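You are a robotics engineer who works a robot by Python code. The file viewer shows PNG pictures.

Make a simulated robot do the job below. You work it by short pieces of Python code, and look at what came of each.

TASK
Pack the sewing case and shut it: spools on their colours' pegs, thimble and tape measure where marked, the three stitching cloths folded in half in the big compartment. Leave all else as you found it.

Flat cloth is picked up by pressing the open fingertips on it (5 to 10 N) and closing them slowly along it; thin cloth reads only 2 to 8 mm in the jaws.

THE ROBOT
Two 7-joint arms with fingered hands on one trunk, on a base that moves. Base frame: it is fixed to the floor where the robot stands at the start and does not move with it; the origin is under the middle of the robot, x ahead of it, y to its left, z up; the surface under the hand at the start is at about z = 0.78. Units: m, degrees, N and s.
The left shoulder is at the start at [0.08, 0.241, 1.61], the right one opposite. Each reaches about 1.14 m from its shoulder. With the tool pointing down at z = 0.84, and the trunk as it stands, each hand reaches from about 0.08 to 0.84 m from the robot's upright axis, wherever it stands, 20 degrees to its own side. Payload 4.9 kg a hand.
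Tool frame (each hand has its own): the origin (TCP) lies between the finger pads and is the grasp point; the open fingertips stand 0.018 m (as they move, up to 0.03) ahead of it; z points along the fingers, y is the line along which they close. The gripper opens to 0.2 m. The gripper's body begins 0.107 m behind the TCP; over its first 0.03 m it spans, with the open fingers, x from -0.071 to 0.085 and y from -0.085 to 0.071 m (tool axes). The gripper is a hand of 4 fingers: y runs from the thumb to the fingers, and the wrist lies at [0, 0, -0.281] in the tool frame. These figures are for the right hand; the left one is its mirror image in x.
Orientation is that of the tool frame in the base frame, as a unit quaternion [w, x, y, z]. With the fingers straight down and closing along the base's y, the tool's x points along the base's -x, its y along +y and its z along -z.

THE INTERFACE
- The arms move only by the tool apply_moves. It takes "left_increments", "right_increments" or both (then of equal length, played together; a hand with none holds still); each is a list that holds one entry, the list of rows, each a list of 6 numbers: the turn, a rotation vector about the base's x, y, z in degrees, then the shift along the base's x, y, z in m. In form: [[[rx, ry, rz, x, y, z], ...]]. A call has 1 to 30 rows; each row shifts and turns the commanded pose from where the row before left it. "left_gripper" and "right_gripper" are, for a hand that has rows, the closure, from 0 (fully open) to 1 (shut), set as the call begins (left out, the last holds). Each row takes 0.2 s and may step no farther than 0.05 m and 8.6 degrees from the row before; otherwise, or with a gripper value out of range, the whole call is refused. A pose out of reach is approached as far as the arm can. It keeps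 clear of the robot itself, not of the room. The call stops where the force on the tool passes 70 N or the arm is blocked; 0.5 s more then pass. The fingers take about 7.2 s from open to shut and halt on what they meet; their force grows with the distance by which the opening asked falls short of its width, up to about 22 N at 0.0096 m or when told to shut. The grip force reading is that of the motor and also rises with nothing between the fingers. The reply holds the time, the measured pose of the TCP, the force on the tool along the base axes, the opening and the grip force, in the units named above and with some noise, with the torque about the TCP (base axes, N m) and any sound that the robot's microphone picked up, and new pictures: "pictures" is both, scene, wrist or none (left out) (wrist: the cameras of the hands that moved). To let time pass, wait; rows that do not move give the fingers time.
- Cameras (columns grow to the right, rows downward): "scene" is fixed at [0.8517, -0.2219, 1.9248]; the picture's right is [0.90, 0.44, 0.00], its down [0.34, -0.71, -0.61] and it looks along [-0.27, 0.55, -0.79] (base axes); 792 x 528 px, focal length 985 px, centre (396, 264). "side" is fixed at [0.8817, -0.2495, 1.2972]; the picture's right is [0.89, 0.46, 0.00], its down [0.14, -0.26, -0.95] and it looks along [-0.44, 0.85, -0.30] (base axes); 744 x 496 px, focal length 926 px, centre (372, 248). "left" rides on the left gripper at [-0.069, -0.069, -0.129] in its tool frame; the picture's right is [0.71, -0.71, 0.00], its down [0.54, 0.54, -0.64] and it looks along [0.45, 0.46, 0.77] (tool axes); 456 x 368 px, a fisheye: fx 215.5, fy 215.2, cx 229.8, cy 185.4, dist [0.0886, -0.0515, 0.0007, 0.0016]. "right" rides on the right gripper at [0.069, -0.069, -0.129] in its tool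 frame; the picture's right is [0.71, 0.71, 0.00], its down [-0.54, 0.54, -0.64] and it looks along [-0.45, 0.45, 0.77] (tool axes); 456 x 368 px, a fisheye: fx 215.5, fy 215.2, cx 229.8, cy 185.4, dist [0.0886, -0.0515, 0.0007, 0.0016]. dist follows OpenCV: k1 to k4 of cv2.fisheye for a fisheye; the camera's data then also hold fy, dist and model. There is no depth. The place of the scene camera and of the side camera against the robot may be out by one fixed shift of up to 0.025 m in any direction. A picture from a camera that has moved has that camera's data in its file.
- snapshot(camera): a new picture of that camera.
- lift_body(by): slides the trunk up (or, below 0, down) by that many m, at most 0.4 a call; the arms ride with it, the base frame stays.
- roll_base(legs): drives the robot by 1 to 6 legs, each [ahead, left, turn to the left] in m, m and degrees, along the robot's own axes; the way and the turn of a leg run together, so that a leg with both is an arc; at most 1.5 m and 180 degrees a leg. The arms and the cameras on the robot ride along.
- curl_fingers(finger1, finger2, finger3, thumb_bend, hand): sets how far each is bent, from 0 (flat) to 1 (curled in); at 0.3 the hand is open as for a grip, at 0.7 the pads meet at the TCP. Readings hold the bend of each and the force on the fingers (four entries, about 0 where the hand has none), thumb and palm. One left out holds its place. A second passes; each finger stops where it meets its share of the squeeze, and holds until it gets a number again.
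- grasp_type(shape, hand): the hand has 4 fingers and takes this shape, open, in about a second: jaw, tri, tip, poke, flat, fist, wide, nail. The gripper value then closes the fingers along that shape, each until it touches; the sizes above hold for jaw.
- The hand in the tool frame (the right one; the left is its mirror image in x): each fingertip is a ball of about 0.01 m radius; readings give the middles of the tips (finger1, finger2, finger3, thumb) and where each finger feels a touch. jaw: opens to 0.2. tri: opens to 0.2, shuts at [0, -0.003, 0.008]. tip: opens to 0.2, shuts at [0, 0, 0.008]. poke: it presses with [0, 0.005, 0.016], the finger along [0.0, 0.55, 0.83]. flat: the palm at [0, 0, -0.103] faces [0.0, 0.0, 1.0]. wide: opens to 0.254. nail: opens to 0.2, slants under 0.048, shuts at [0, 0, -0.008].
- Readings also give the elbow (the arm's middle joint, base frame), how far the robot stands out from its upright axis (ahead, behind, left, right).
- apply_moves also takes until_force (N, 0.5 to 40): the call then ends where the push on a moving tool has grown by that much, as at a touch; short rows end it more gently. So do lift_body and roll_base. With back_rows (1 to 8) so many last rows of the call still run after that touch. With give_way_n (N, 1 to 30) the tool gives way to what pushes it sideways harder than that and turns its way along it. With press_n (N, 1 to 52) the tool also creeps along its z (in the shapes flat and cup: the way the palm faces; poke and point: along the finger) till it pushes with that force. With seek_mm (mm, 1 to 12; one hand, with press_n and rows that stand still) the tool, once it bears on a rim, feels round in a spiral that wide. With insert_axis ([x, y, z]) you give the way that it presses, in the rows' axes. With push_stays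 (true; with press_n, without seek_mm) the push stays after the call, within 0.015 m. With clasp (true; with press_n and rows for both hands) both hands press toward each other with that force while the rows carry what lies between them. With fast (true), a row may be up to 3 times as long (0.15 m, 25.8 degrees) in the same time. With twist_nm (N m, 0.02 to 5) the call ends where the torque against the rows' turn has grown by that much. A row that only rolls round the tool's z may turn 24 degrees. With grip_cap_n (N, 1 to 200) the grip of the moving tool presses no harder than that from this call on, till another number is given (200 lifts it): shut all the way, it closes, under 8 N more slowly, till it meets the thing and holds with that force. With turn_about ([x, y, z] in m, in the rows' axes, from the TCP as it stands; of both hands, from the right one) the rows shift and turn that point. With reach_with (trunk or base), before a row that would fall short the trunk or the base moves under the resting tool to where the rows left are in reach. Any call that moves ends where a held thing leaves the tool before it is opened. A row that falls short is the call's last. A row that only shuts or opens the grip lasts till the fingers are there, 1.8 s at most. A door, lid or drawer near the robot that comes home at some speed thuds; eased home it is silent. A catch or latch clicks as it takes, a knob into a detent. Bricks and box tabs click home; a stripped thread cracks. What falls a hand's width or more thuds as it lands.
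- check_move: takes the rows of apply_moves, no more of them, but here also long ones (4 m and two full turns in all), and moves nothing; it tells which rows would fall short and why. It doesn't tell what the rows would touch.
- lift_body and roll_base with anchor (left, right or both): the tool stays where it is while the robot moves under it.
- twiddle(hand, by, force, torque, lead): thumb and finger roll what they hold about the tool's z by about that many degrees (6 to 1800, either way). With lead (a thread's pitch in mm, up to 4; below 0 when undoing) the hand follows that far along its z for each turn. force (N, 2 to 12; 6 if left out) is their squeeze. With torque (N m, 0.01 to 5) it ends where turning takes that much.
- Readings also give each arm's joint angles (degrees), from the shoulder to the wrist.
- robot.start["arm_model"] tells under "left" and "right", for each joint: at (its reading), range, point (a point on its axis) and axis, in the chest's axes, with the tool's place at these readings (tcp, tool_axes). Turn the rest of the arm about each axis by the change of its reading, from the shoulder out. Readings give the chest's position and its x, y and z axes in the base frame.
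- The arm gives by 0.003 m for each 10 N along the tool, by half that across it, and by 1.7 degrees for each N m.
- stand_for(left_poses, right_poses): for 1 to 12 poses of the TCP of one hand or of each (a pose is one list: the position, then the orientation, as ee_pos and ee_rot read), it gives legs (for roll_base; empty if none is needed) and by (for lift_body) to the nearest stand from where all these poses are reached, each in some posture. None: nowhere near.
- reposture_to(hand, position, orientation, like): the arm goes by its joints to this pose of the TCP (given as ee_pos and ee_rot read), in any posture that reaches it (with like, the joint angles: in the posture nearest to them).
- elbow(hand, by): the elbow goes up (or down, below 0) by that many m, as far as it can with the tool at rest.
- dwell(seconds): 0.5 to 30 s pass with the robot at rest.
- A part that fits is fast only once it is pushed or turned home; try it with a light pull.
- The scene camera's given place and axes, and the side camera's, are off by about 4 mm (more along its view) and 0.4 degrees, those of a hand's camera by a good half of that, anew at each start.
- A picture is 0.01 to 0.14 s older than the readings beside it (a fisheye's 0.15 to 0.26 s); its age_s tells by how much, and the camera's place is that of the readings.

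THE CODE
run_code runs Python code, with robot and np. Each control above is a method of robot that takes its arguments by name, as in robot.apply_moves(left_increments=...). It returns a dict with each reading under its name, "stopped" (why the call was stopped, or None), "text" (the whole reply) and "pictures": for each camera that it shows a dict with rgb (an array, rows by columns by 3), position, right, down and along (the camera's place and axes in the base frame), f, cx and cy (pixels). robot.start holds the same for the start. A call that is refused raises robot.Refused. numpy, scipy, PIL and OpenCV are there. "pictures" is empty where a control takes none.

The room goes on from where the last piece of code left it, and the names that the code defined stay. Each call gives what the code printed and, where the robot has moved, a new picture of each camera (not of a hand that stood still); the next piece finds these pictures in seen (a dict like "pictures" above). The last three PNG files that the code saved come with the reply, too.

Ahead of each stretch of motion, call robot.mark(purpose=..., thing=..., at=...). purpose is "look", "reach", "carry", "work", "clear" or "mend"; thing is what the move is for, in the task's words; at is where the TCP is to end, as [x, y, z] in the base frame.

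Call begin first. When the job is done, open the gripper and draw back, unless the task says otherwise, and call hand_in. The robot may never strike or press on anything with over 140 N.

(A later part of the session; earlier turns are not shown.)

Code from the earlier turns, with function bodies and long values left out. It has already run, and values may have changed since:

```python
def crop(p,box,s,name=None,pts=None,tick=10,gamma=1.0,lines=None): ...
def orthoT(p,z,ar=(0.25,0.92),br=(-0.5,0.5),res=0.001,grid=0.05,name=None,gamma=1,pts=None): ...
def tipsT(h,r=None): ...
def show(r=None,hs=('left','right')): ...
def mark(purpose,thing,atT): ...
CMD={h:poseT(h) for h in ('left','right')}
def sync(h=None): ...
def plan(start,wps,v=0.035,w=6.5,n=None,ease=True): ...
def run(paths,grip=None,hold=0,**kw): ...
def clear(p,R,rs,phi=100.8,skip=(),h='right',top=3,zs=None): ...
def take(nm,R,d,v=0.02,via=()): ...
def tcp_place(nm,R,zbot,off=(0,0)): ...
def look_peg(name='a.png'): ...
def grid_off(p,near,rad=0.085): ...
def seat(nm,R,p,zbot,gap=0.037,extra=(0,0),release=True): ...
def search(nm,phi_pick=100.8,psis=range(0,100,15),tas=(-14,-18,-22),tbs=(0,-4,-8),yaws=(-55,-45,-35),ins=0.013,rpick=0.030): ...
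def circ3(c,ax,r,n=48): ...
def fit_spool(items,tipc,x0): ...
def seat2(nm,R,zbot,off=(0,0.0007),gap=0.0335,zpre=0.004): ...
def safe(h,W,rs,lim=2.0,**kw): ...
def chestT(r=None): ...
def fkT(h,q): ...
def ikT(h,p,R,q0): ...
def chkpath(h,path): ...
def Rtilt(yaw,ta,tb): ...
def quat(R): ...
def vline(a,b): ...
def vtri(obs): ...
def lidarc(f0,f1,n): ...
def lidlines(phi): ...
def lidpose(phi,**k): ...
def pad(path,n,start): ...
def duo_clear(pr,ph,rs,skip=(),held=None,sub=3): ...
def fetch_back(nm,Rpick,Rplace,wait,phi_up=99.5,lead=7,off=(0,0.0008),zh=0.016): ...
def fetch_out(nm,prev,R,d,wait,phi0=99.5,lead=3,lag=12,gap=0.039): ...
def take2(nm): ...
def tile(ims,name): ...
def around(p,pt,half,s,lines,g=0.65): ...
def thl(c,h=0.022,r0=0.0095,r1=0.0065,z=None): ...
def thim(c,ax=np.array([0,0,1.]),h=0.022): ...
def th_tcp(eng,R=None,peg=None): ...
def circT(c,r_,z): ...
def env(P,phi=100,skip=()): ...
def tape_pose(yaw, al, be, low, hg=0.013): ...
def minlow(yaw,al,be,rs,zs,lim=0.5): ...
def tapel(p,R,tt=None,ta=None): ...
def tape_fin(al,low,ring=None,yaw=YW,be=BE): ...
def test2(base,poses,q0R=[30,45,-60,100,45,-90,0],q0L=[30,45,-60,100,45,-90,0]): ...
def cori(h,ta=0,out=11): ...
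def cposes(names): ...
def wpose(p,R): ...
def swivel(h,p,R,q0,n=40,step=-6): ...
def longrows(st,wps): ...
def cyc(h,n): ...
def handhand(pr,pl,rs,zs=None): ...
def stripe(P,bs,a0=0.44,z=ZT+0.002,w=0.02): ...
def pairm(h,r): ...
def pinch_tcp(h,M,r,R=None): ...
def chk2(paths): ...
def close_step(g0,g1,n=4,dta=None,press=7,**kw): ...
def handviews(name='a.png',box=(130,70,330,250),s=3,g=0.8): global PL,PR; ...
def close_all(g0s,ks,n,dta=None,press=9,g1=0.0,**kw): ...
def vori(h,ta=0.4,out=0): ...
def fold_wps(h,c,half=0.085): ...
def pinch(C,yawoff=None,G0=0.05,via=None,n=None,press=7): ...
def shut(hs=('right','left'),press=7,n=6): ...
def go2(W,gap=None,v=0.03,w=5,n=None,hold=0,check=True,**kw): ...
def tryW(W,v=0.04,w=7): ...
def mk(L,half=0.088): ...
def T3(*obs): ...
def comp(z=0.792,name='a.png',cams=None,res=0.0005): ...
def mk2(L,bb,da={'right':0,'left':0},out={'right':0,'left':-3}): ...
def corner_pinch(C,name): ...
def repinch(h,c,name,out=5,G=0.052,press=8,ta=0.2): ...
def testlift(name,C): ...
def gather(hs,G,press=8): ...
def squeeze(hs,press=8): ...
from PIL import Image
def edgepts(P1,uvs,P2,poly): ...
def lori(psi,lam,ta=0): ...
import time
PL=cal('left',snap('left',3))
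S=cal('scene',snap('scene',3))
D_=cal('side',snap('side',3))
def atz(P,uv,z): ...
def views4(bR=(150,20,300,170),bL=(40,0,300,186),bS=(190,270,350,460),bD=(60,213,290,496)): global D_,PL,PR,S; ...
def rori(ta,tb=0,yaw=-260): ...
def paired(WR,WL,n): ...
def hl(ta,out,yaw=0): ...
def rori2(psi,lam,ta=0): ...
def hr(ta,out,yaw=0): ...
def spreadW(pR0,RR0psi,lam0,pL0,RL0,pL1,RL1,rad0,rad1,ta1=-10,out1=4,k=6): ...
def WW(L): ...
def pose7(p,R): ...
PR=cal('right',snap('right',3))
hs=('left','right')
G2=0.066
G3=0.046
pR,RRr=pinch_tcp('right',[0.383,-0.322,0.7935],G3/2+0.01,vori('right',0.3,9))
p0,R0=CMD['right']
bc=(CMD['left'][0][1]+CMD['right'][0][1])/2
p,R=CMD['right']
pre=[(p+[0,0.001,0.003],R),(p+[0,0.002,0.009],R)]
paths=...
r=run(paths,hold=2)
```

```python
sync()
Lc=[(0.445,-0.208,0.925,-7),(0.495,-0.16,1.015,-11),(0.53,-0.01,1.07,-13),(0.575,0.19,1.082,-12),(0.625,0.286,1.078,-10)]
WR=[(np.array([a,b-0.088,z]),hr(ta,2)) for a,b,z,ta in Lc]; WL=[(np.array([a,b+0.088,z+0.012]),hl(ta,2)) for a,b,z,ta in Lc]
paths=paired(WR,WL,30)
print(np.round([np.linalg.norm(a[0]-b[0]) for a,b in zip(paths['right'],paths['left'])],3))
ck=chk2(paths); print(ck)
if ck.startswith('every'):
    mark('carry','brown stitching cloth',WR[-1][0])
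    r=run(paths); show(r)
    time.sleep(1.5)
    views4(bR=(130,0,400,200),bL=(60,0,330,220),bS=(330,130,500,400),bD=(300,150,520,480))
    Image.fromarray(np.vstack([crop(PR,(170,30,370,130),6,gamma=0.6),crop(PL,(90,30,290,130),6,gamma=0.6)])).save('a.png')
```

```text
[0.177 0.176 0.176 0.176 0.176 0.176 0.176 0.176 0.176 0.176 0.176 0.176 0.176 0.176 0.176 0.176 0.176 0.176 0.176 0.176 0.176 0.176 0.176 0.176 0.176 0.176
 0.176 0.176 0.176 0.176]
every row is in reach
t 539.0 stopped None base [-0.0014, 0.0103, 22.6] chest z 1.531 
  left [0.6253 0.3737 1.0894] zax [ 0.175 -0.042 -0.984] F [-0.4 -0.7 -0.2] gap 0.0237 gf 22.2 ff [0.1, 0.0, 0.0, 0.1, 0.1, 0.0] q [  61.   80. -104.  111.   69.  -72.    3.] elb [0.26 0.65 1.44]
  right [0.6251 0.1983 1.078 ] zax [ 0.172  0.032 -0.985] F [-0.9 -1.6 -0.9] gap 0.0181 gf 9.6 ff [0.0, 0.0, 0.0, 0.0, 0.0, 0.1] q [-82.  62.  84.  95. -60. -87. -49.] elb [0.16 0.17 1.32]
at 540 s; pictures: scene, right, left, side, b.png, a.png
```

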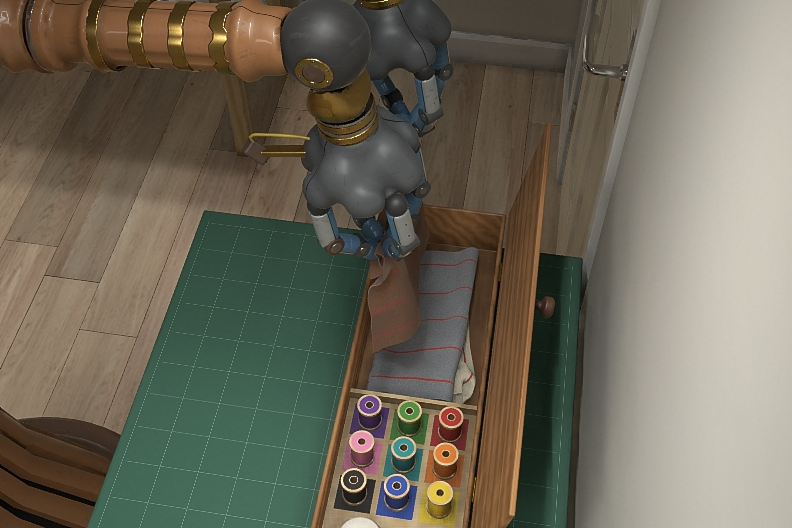

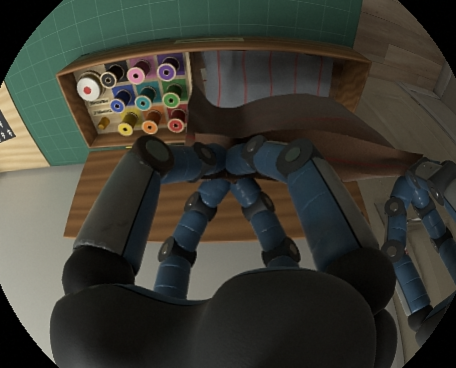

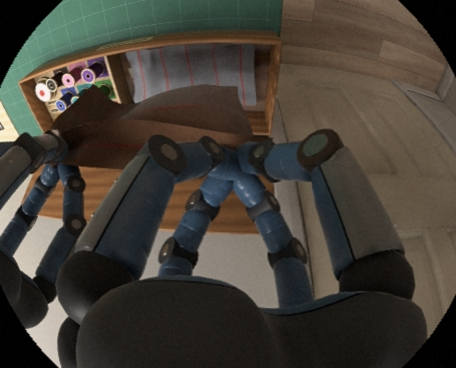

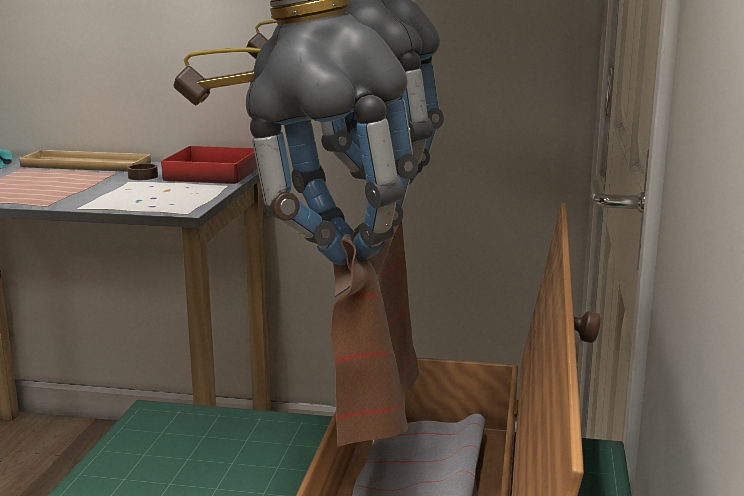

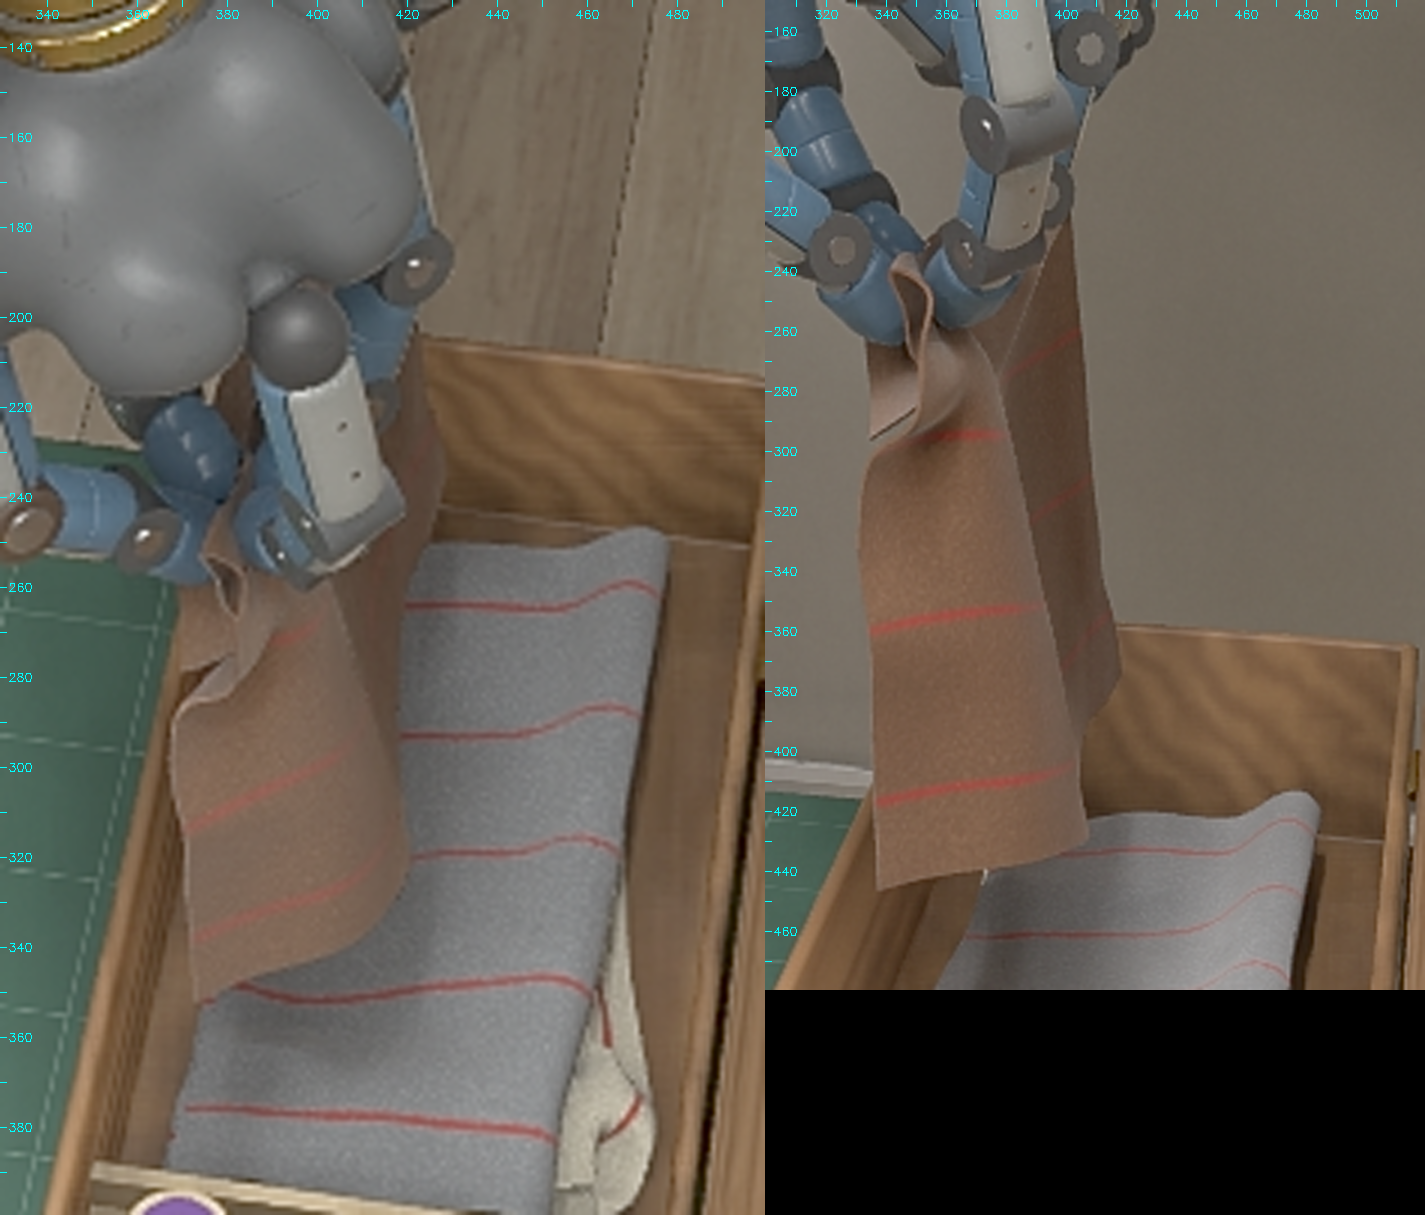

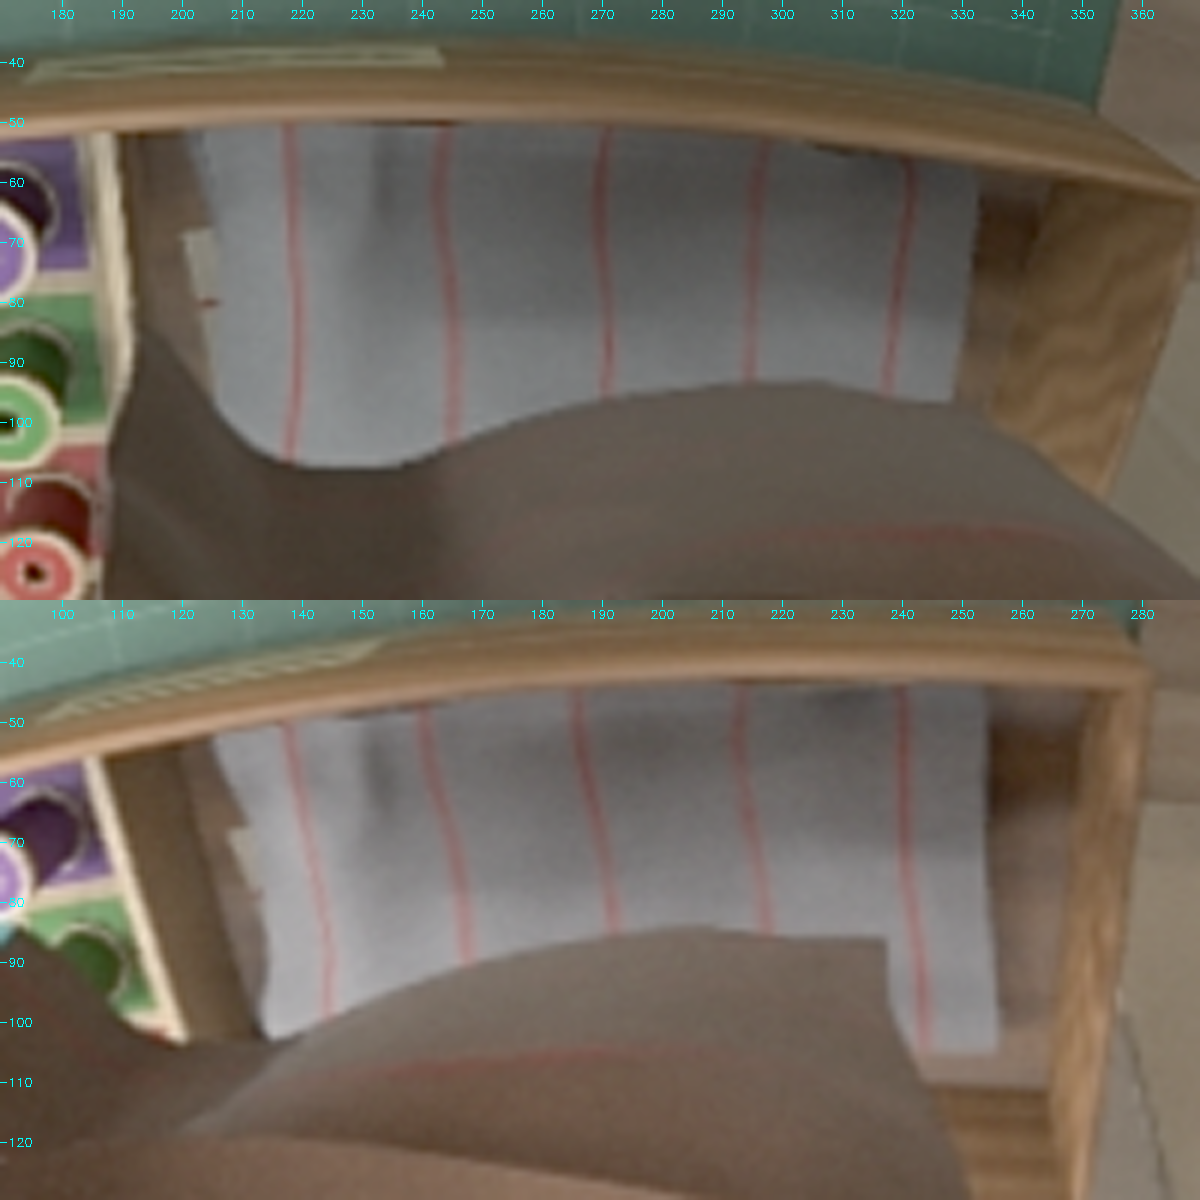

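```python
print('lower right'); T3((S,(373,351.5)),(D_,(336.5,446)),(PR,(192.5,84)),(PL,(93,84)))
print('lower left'); T3((PL,(237,86)),(PR,(328,96.5)))
print('bulge'); T3((S,(420.5,321)),(D_,(407,430)))
for uv in [(218,107),(235,107),(255,100),(280,95),(305,93)]: print(uv,np.round(atz(PR,uv,0.905),3))
print('near corner R'); T3((S,(369,278.5)),(D_,(334,296)))
print('crest'); T3((S,(376,252.5)),(D_,(345,235)))
for uv in [(373,376),(400,377),(430,379),(450,381)]: print(np.round(atz(S,uv,0.815),3))
print('gray fold top'); T3((S,(470,246.5)),(D_,(476,413)))
```

```text
lower right
[0.6193 0.1532 0.9135] [[ 0.5 -0.4]
 [ 1.2 -0.7]
 [-1.2 -2.4]
 [ 0.4  1.1]]
lower left
[0.6583 0.3734 0.8679] [[-0.   0.6]
 [ 0.1 -0.5]]
bulge
[0.6676 0.2162 0.8982] [[-0.2  0. ]
 [ 0.3 -0. ]]
(218, 107) [0.665 0.187 0.905]
(235, 107) [0.665 0.212 0.905]
(255, 100) [0.653 0.241 0.905]
(280, 95) [0.644 0.277 0.905]
(305, 93) [0.639 0.315 0.905]
near corner R
[0.614  0.1703 1.0372] [[ 0.4 -0. ]
 [-0.5  0. ]]
crest
[0.6237 0.1683 1.089 ] [[ 0.8 -0. ]
 [-1.   0. ]]
[0.613 0.177 0.815]
[0.648 0.181 0.815]
[0.687 0.184 0.815]
[0.713 0.185 0.815]
gray fold top
[0.7138 0.4078 0.8205] [[ 1.   0.1]
 [-1.4 -0. ]]
at 540 s; pictures: none, as the robot has not moved
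```

```python
sync()
WR=[(np.array([0.613,0.207,1.022]),hr(-9,2)),(np.array([0.592,0.208,0.998]),hr(-8,2)),(np.array([0.598,0.208,0.974]),hr(-9,2)),(np.array([0.665,0.207,0.93]),hr(-18,2)),(np.array([0.721,0.205,0.888]),hr(-26,1))]
WL=[(np.array([0.613,0.381,1.066]),hl(-9,2)),(np.array([0.594,0.382,1.045]),hl(-8,2)),(np.array([0.600,0.382,1.018]),hl(-9,2)),(np.array([0.665,0.381,0.968]),hl(-18,2)),(np.array([0.721,0.380,0.921]),hl(-26,0))]
paths=paired(WR,WL,20)
print(np.round([np.linalg.norm(a[0]-b[0]) for a,b in zip(paths['right'],paths['left'])],3))
print(min(clear(*a_,0.013,top=1)[0] for a_ in paths['right']),min(clear(*b_,0.013,h='left',top=1)[0] for b_ in paths['left']),handhand(paths['right'],paths['left'],[0.013]*4))
ck=chk2(paths); print(ck)
if ck.startswith('every'):
    mark('work','brown stitching cloth (lay and fold)',WR[-1][0])
    r=run(paths); show(r)
    views4(bR=(130,0,400,200),bL=(60,0,330,220),bS=(340,200,520,430),bD=(300,270,550,496))
```

```text
[0.176 0.177 0.178 0.179 0.18  0.18  0.18  0.179 0.179 0.179 0.179 0.178 0.178 0.178 0.178 0.178 0.178 0.178 0.178 0.178]
(15.6, 'back', 2, 0.008) (23.4, 'lid', 1, -0.011) 45.4
every row is in reach
t 544.3 stopped None base [-0.0014, 0.0103, 22.6] chest z 1.5313 
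  left [0.7208 0.38   0.9216] zax [ 0.433 -0.001 -0.901] F [-1.  -1.9  0.8] gap 0.0237 gf 21.9 ff [0.1, 0.0, 0.0, 0.0, 0.0, 0.1] q [  56.   65. -112.   92.   42.  -53.    4.] elb [0.27 0.59 1.33]
  right [0.7209 0.2058 0.8881] zax [ 0.441  0.016 -0.898] F [-0.7 -1.  -1.1] gap 0.0143 gf 10.1 ff [0.0, 0.1, 0.1, 0.0, 0.0, 0.0] q [-75.  49.  86.  70. -53. -54. -36.] elb [0.2  0.11 1.24]
at 545 s; pictures: scene, right, left, side, b.png
```

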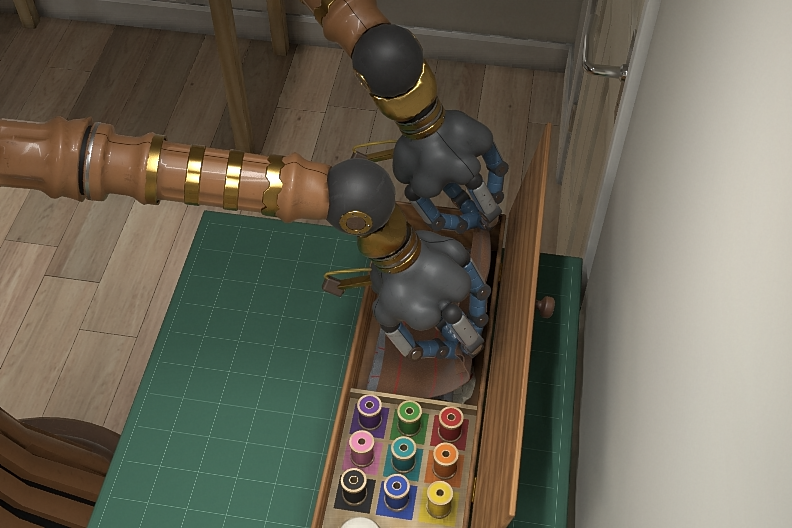

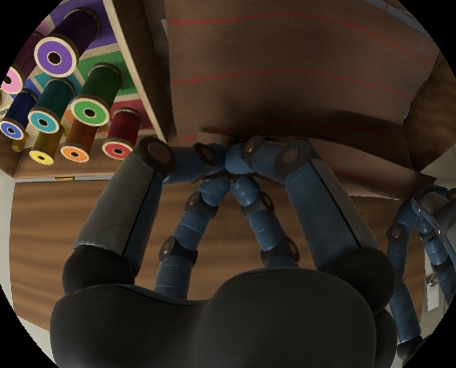

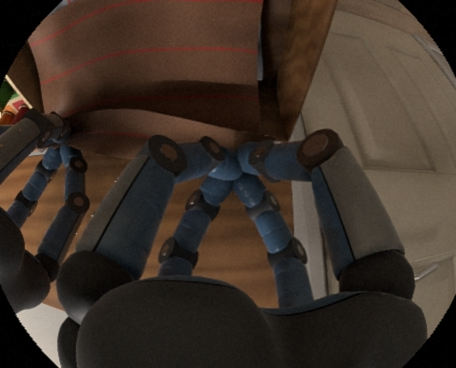

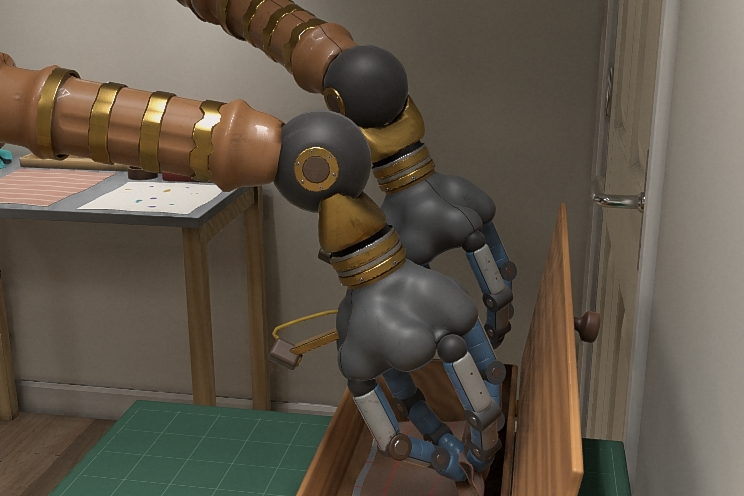

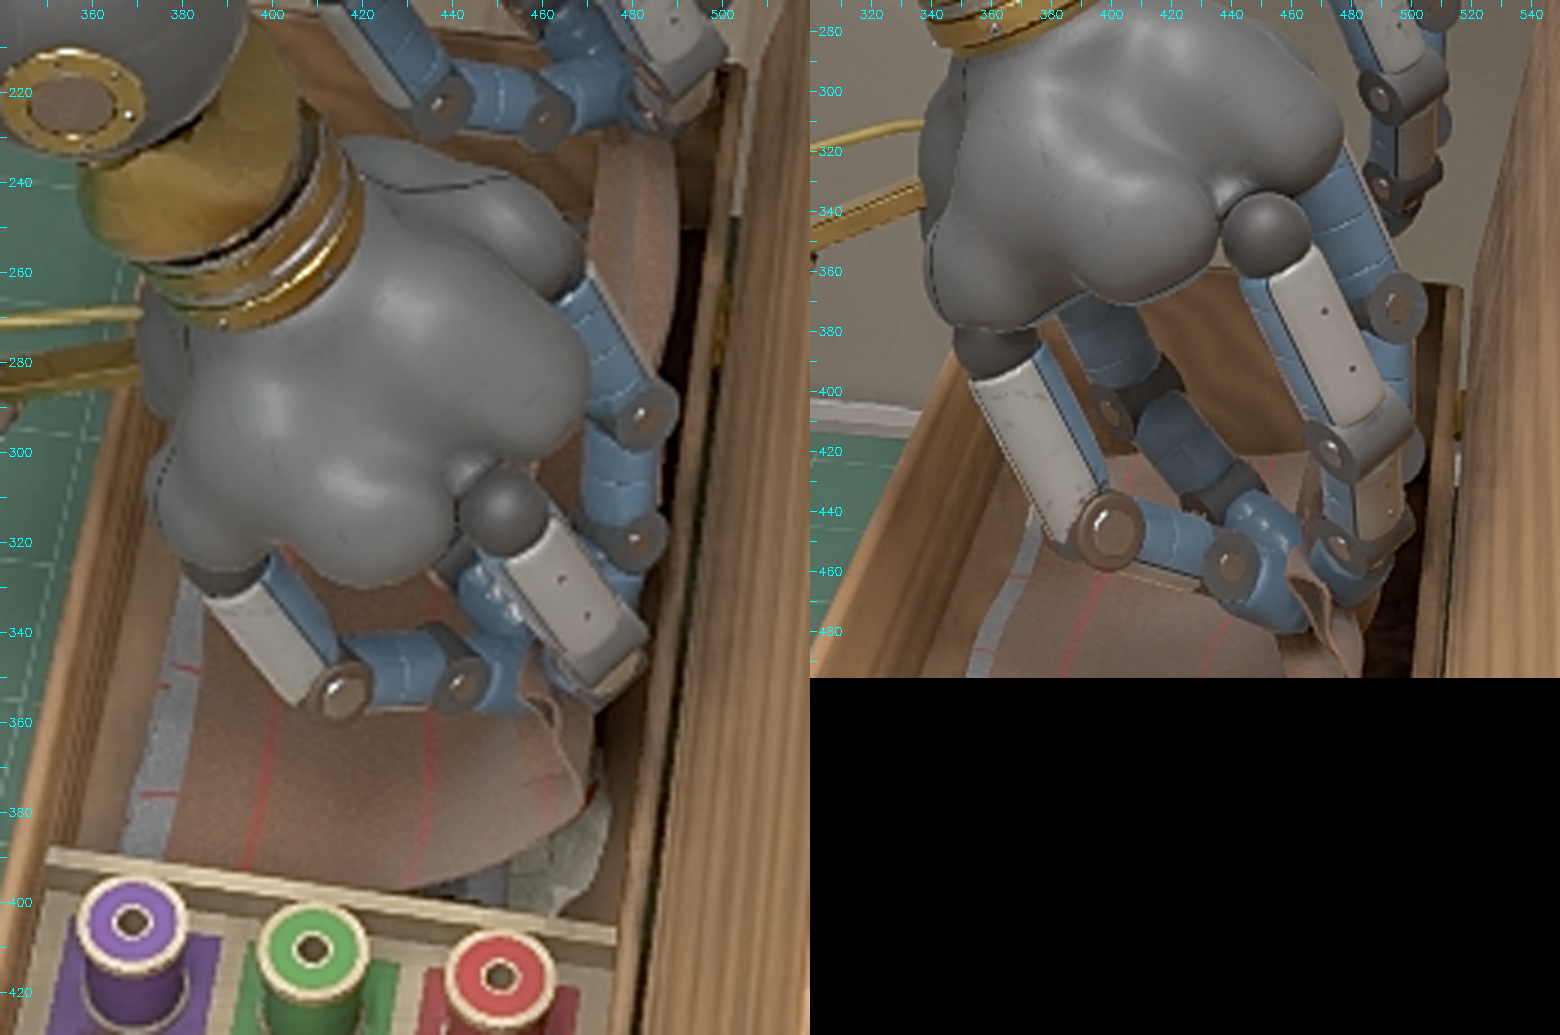

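```python
sync()
print([np.round(atz(S,uv,0.815),3) for uv in [(376,389),(381,365),(384,340)]],np.round(atz(D_,(376,440),0.805),3))
WR=[(np.array([0.685,0.201,0.889]),hr(-8,1)),(np.array([0.648,0.197,0.878]),hr(13,0)),(np.array([0.652,0.194,0.861]),hr(13,0)),(np.array([0.666,0.192,0.846]),hr(8,0))]
WL=[(np.array([0.685,0.378,0.903]),hl(-8,-2)),(np.array([0.646,0.376,0.872]),hl(13,-5)),(np.array([0.642,0.375,0.848]),hl(13,-7)),(np.array([0.648,0.375,0.832]),hl(10,-8))]
paths=paired(WR,WL,14)
print(np.round([np.linalg.norm(a[0]-b[0]) for a,b in zip(paths['right'],paths['left'])],3))
print(min(clear(*a_,0.013,top=1)[0] for a_ in paths['right']),min(clear(*b_,0.013,h='left',top=1)[0] for b_ in paths['left']),handhand(paths['right'],paths['left'],[0.013]*4))
print(clear(*WR[-1],0.026),clear(*WL[-1],0.026,h='left'))
ck=chk2(paths); print(ck)
```

```text
[array([0.62 , 0.158, 0.815]), array([0.62 , 0.195, 0.815]), array([0.617, 0.234, 0.815])] [0.614 0.358 0.805]
[0.177 0.177 0.177 0.177 0.178 0.178 0.178 0.178 0.178 0.179 0.181 0.183 0.184 0.184]
(18.4, 'div', 2, -0.011) (10.5, 'lwall', 2, -0.046) 31.4
[(9.4, 'div', 2, -0.011), (19.8, 'peg red', 2, -0.046), (22.5, 'tray', 2, -0.011)] [(2.9, 'lwall', 2, -0.046), (8.7, 'front', 0, -0.046), (18.0, 'floor', 1, 0.008)]
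every row is in reach
at 545 s; pictures: scene, side
```

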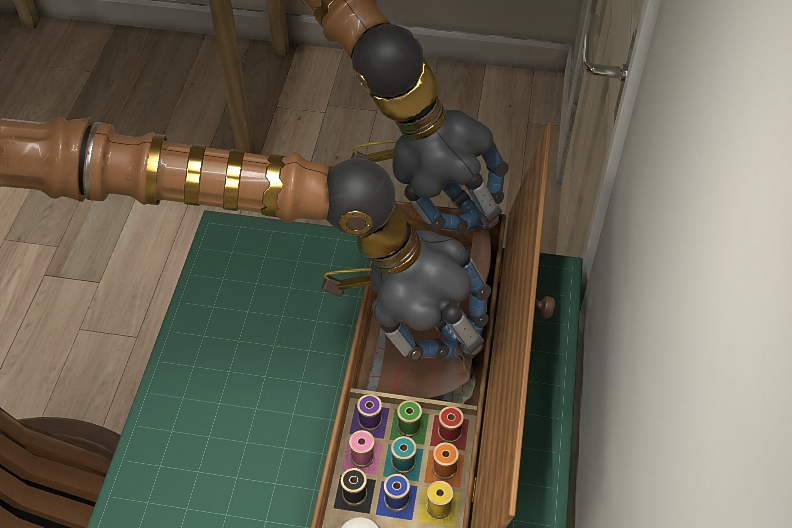

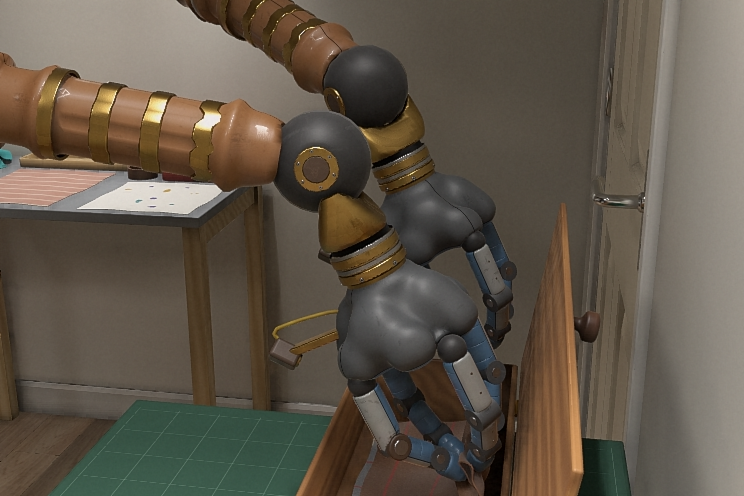

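```python
mark('work','brown stitching cloth (fold in half)',WR[-1][0])
r=run(paths); show(r)
views4(bR=(130,60,400,260),bL=(60,60,330,260),bS=(340,200,520,430),bD=(300,270,550,496))
```

```text
t 548.0 stopped None base [-0.0014, 0.0102, 22.6] chest z 1.5311 
  left [0.648  0.3746 0.8314] zax [-0.165  0.141 -0.976] F [ 0.6 -2.4 -1.5] gap 0.0235 gf 21.4 ff [0.0, 0.0, 0.0, 0.0, 0.1, 0.0] q [  36.   64. -113.   66.   71.  -73.  -10.] elb [0.37 0.5  1.32]
  right [0.6666 0.1923 0.8454] zax [-0.142 -0.001 -0.99 ] F [-1.4  2.2  1.3] gap 0.0113 gf 13.3 ff [0.1, 0.0, 0.0, 0.0, 0.0, 0.0] q [-52.  57.  85.  44. -61. -77. -34.] elb [0.34 0.08 1.29]
at 548 s; pictures: scene, right, left, side, b.png
```

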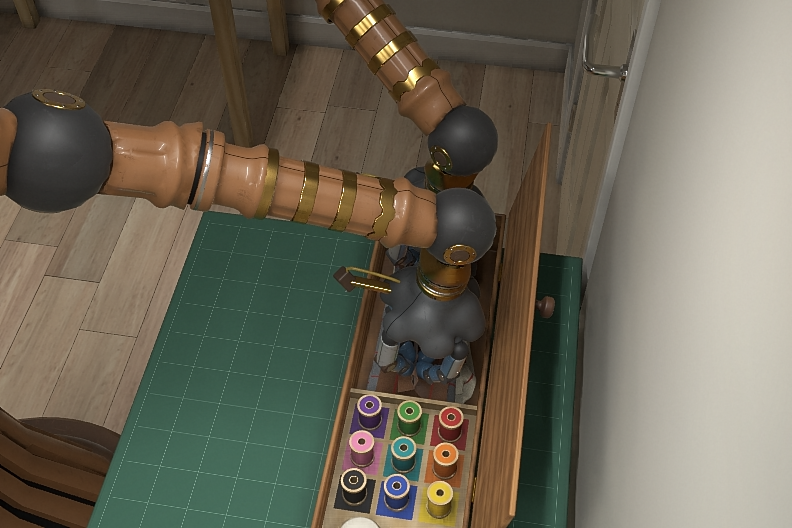

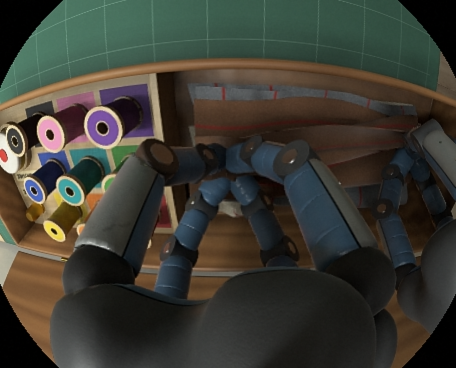

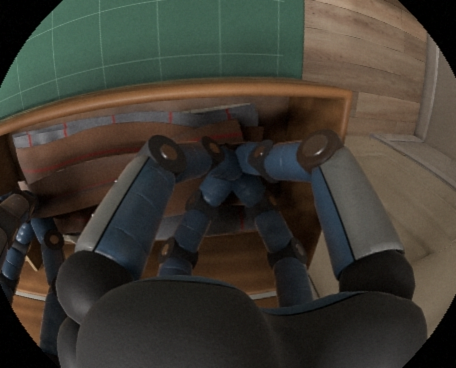

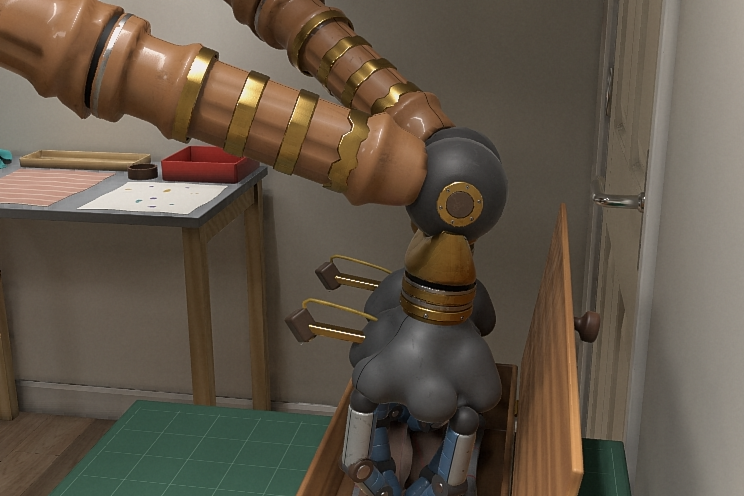

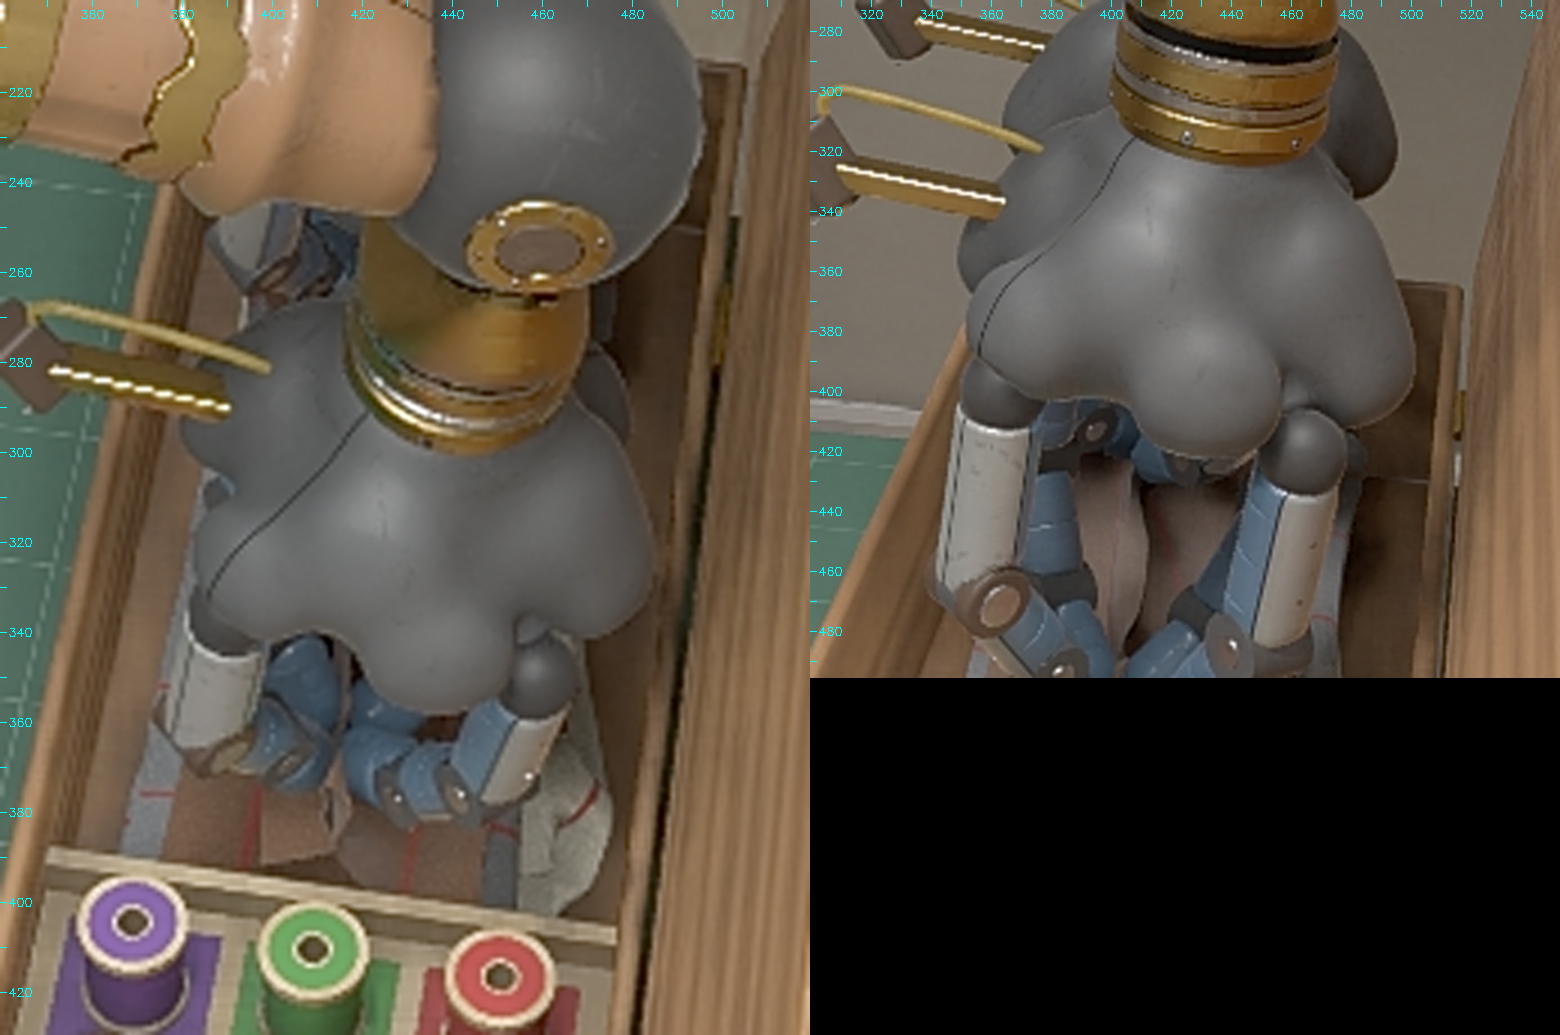

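```python
sync()
print(clear(*CMD['right'],0.033),clear(*CMD['left'],0.024,h='left'))
mark('clear','brown stitching cloth',CMD['right'][0]+[0,0,0.01])
pr,Rr=CMD['right']; pl,Rl=CMD['left']
paths={'right':[(pr+[-0.002*k,0.0006*k,0],Rr) for k in (1,2,3,4)]+[(pr+[-0.008,0.0024,0.003],Rr)],'left':[CMD['left']]*3+[(pl+[0,0,0.002],Rl),(pl+[0,0,0.005],Rl)]}
r=run(paths,{'left':0.034,'right':0.046},hold=2); show(r)
for h in hs: print(np.round(tipsT(h),4).tolist())
views4(bR=(130,60,400,260),bL=(60,60,330,260),bS=(340,200,520,430),bD=(300,270,550,496))
Image.fromarray(np.vstack([crop(PR,(160,70,440,240),4.5,gamma=0.55),crop(PL,(10,80,290,250),4.5,gamma=0.55)])).save('a.png')
```

```text
[(5.2, 'div', 2, -0.011), (17.1, 'peg red', 2, -0.033), (18.4, 'tray', 2, -0.001)] [(4.2, 'lwall', 2, -0.046), (8.7, 'front', 0, -0.046), (17.9, 'floor', 1, 0.008)]
t 549.9 stopped None base [-0.0014, 0.0102, 22.6] chest z 1.5306 
  left [0.6478 0.3752 0.8368] zax [-0.167  0.142 -0.976] F [ 1.1  0.2 -2.2] gap 0.0334 gf 0.1 ff [0.1, 0.0, 0.1, 0.0, 0.0, 0.1] q [  36.   65. -113.   67.   71.  -73.  -10.] elb [0.37 0.5  1.33]
  right [0.6582 0.1943 0.848 ] zax [-0.142 -0.001 -0.99 ] F [-0.7 -0.7 -2.1] gap 0.0462 gf 0.0 ff [0.0, 0.0, 0.1, 0.0, 0.1, 0.1] q [-55.  57.  87.  46. -62. -78. -35.] elb [0.32 0.09 1.29]
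[[0.6282, 0.3578, 0.829], [0.6651, 0.3579, 0.8227], [0.6654, 0.3947, 0.8279], [0.6278, 0.3952, 0.8354]]
[[0.6342, 0.2179, 0.8439], [0.6789, 0.2171, 0.8364], [0.68, 0.1711, 0.8365], [0.6339, 0.1706, 0.8431]]
at 550 s; pictures: scene, right, left, side, b.png, a.png
```

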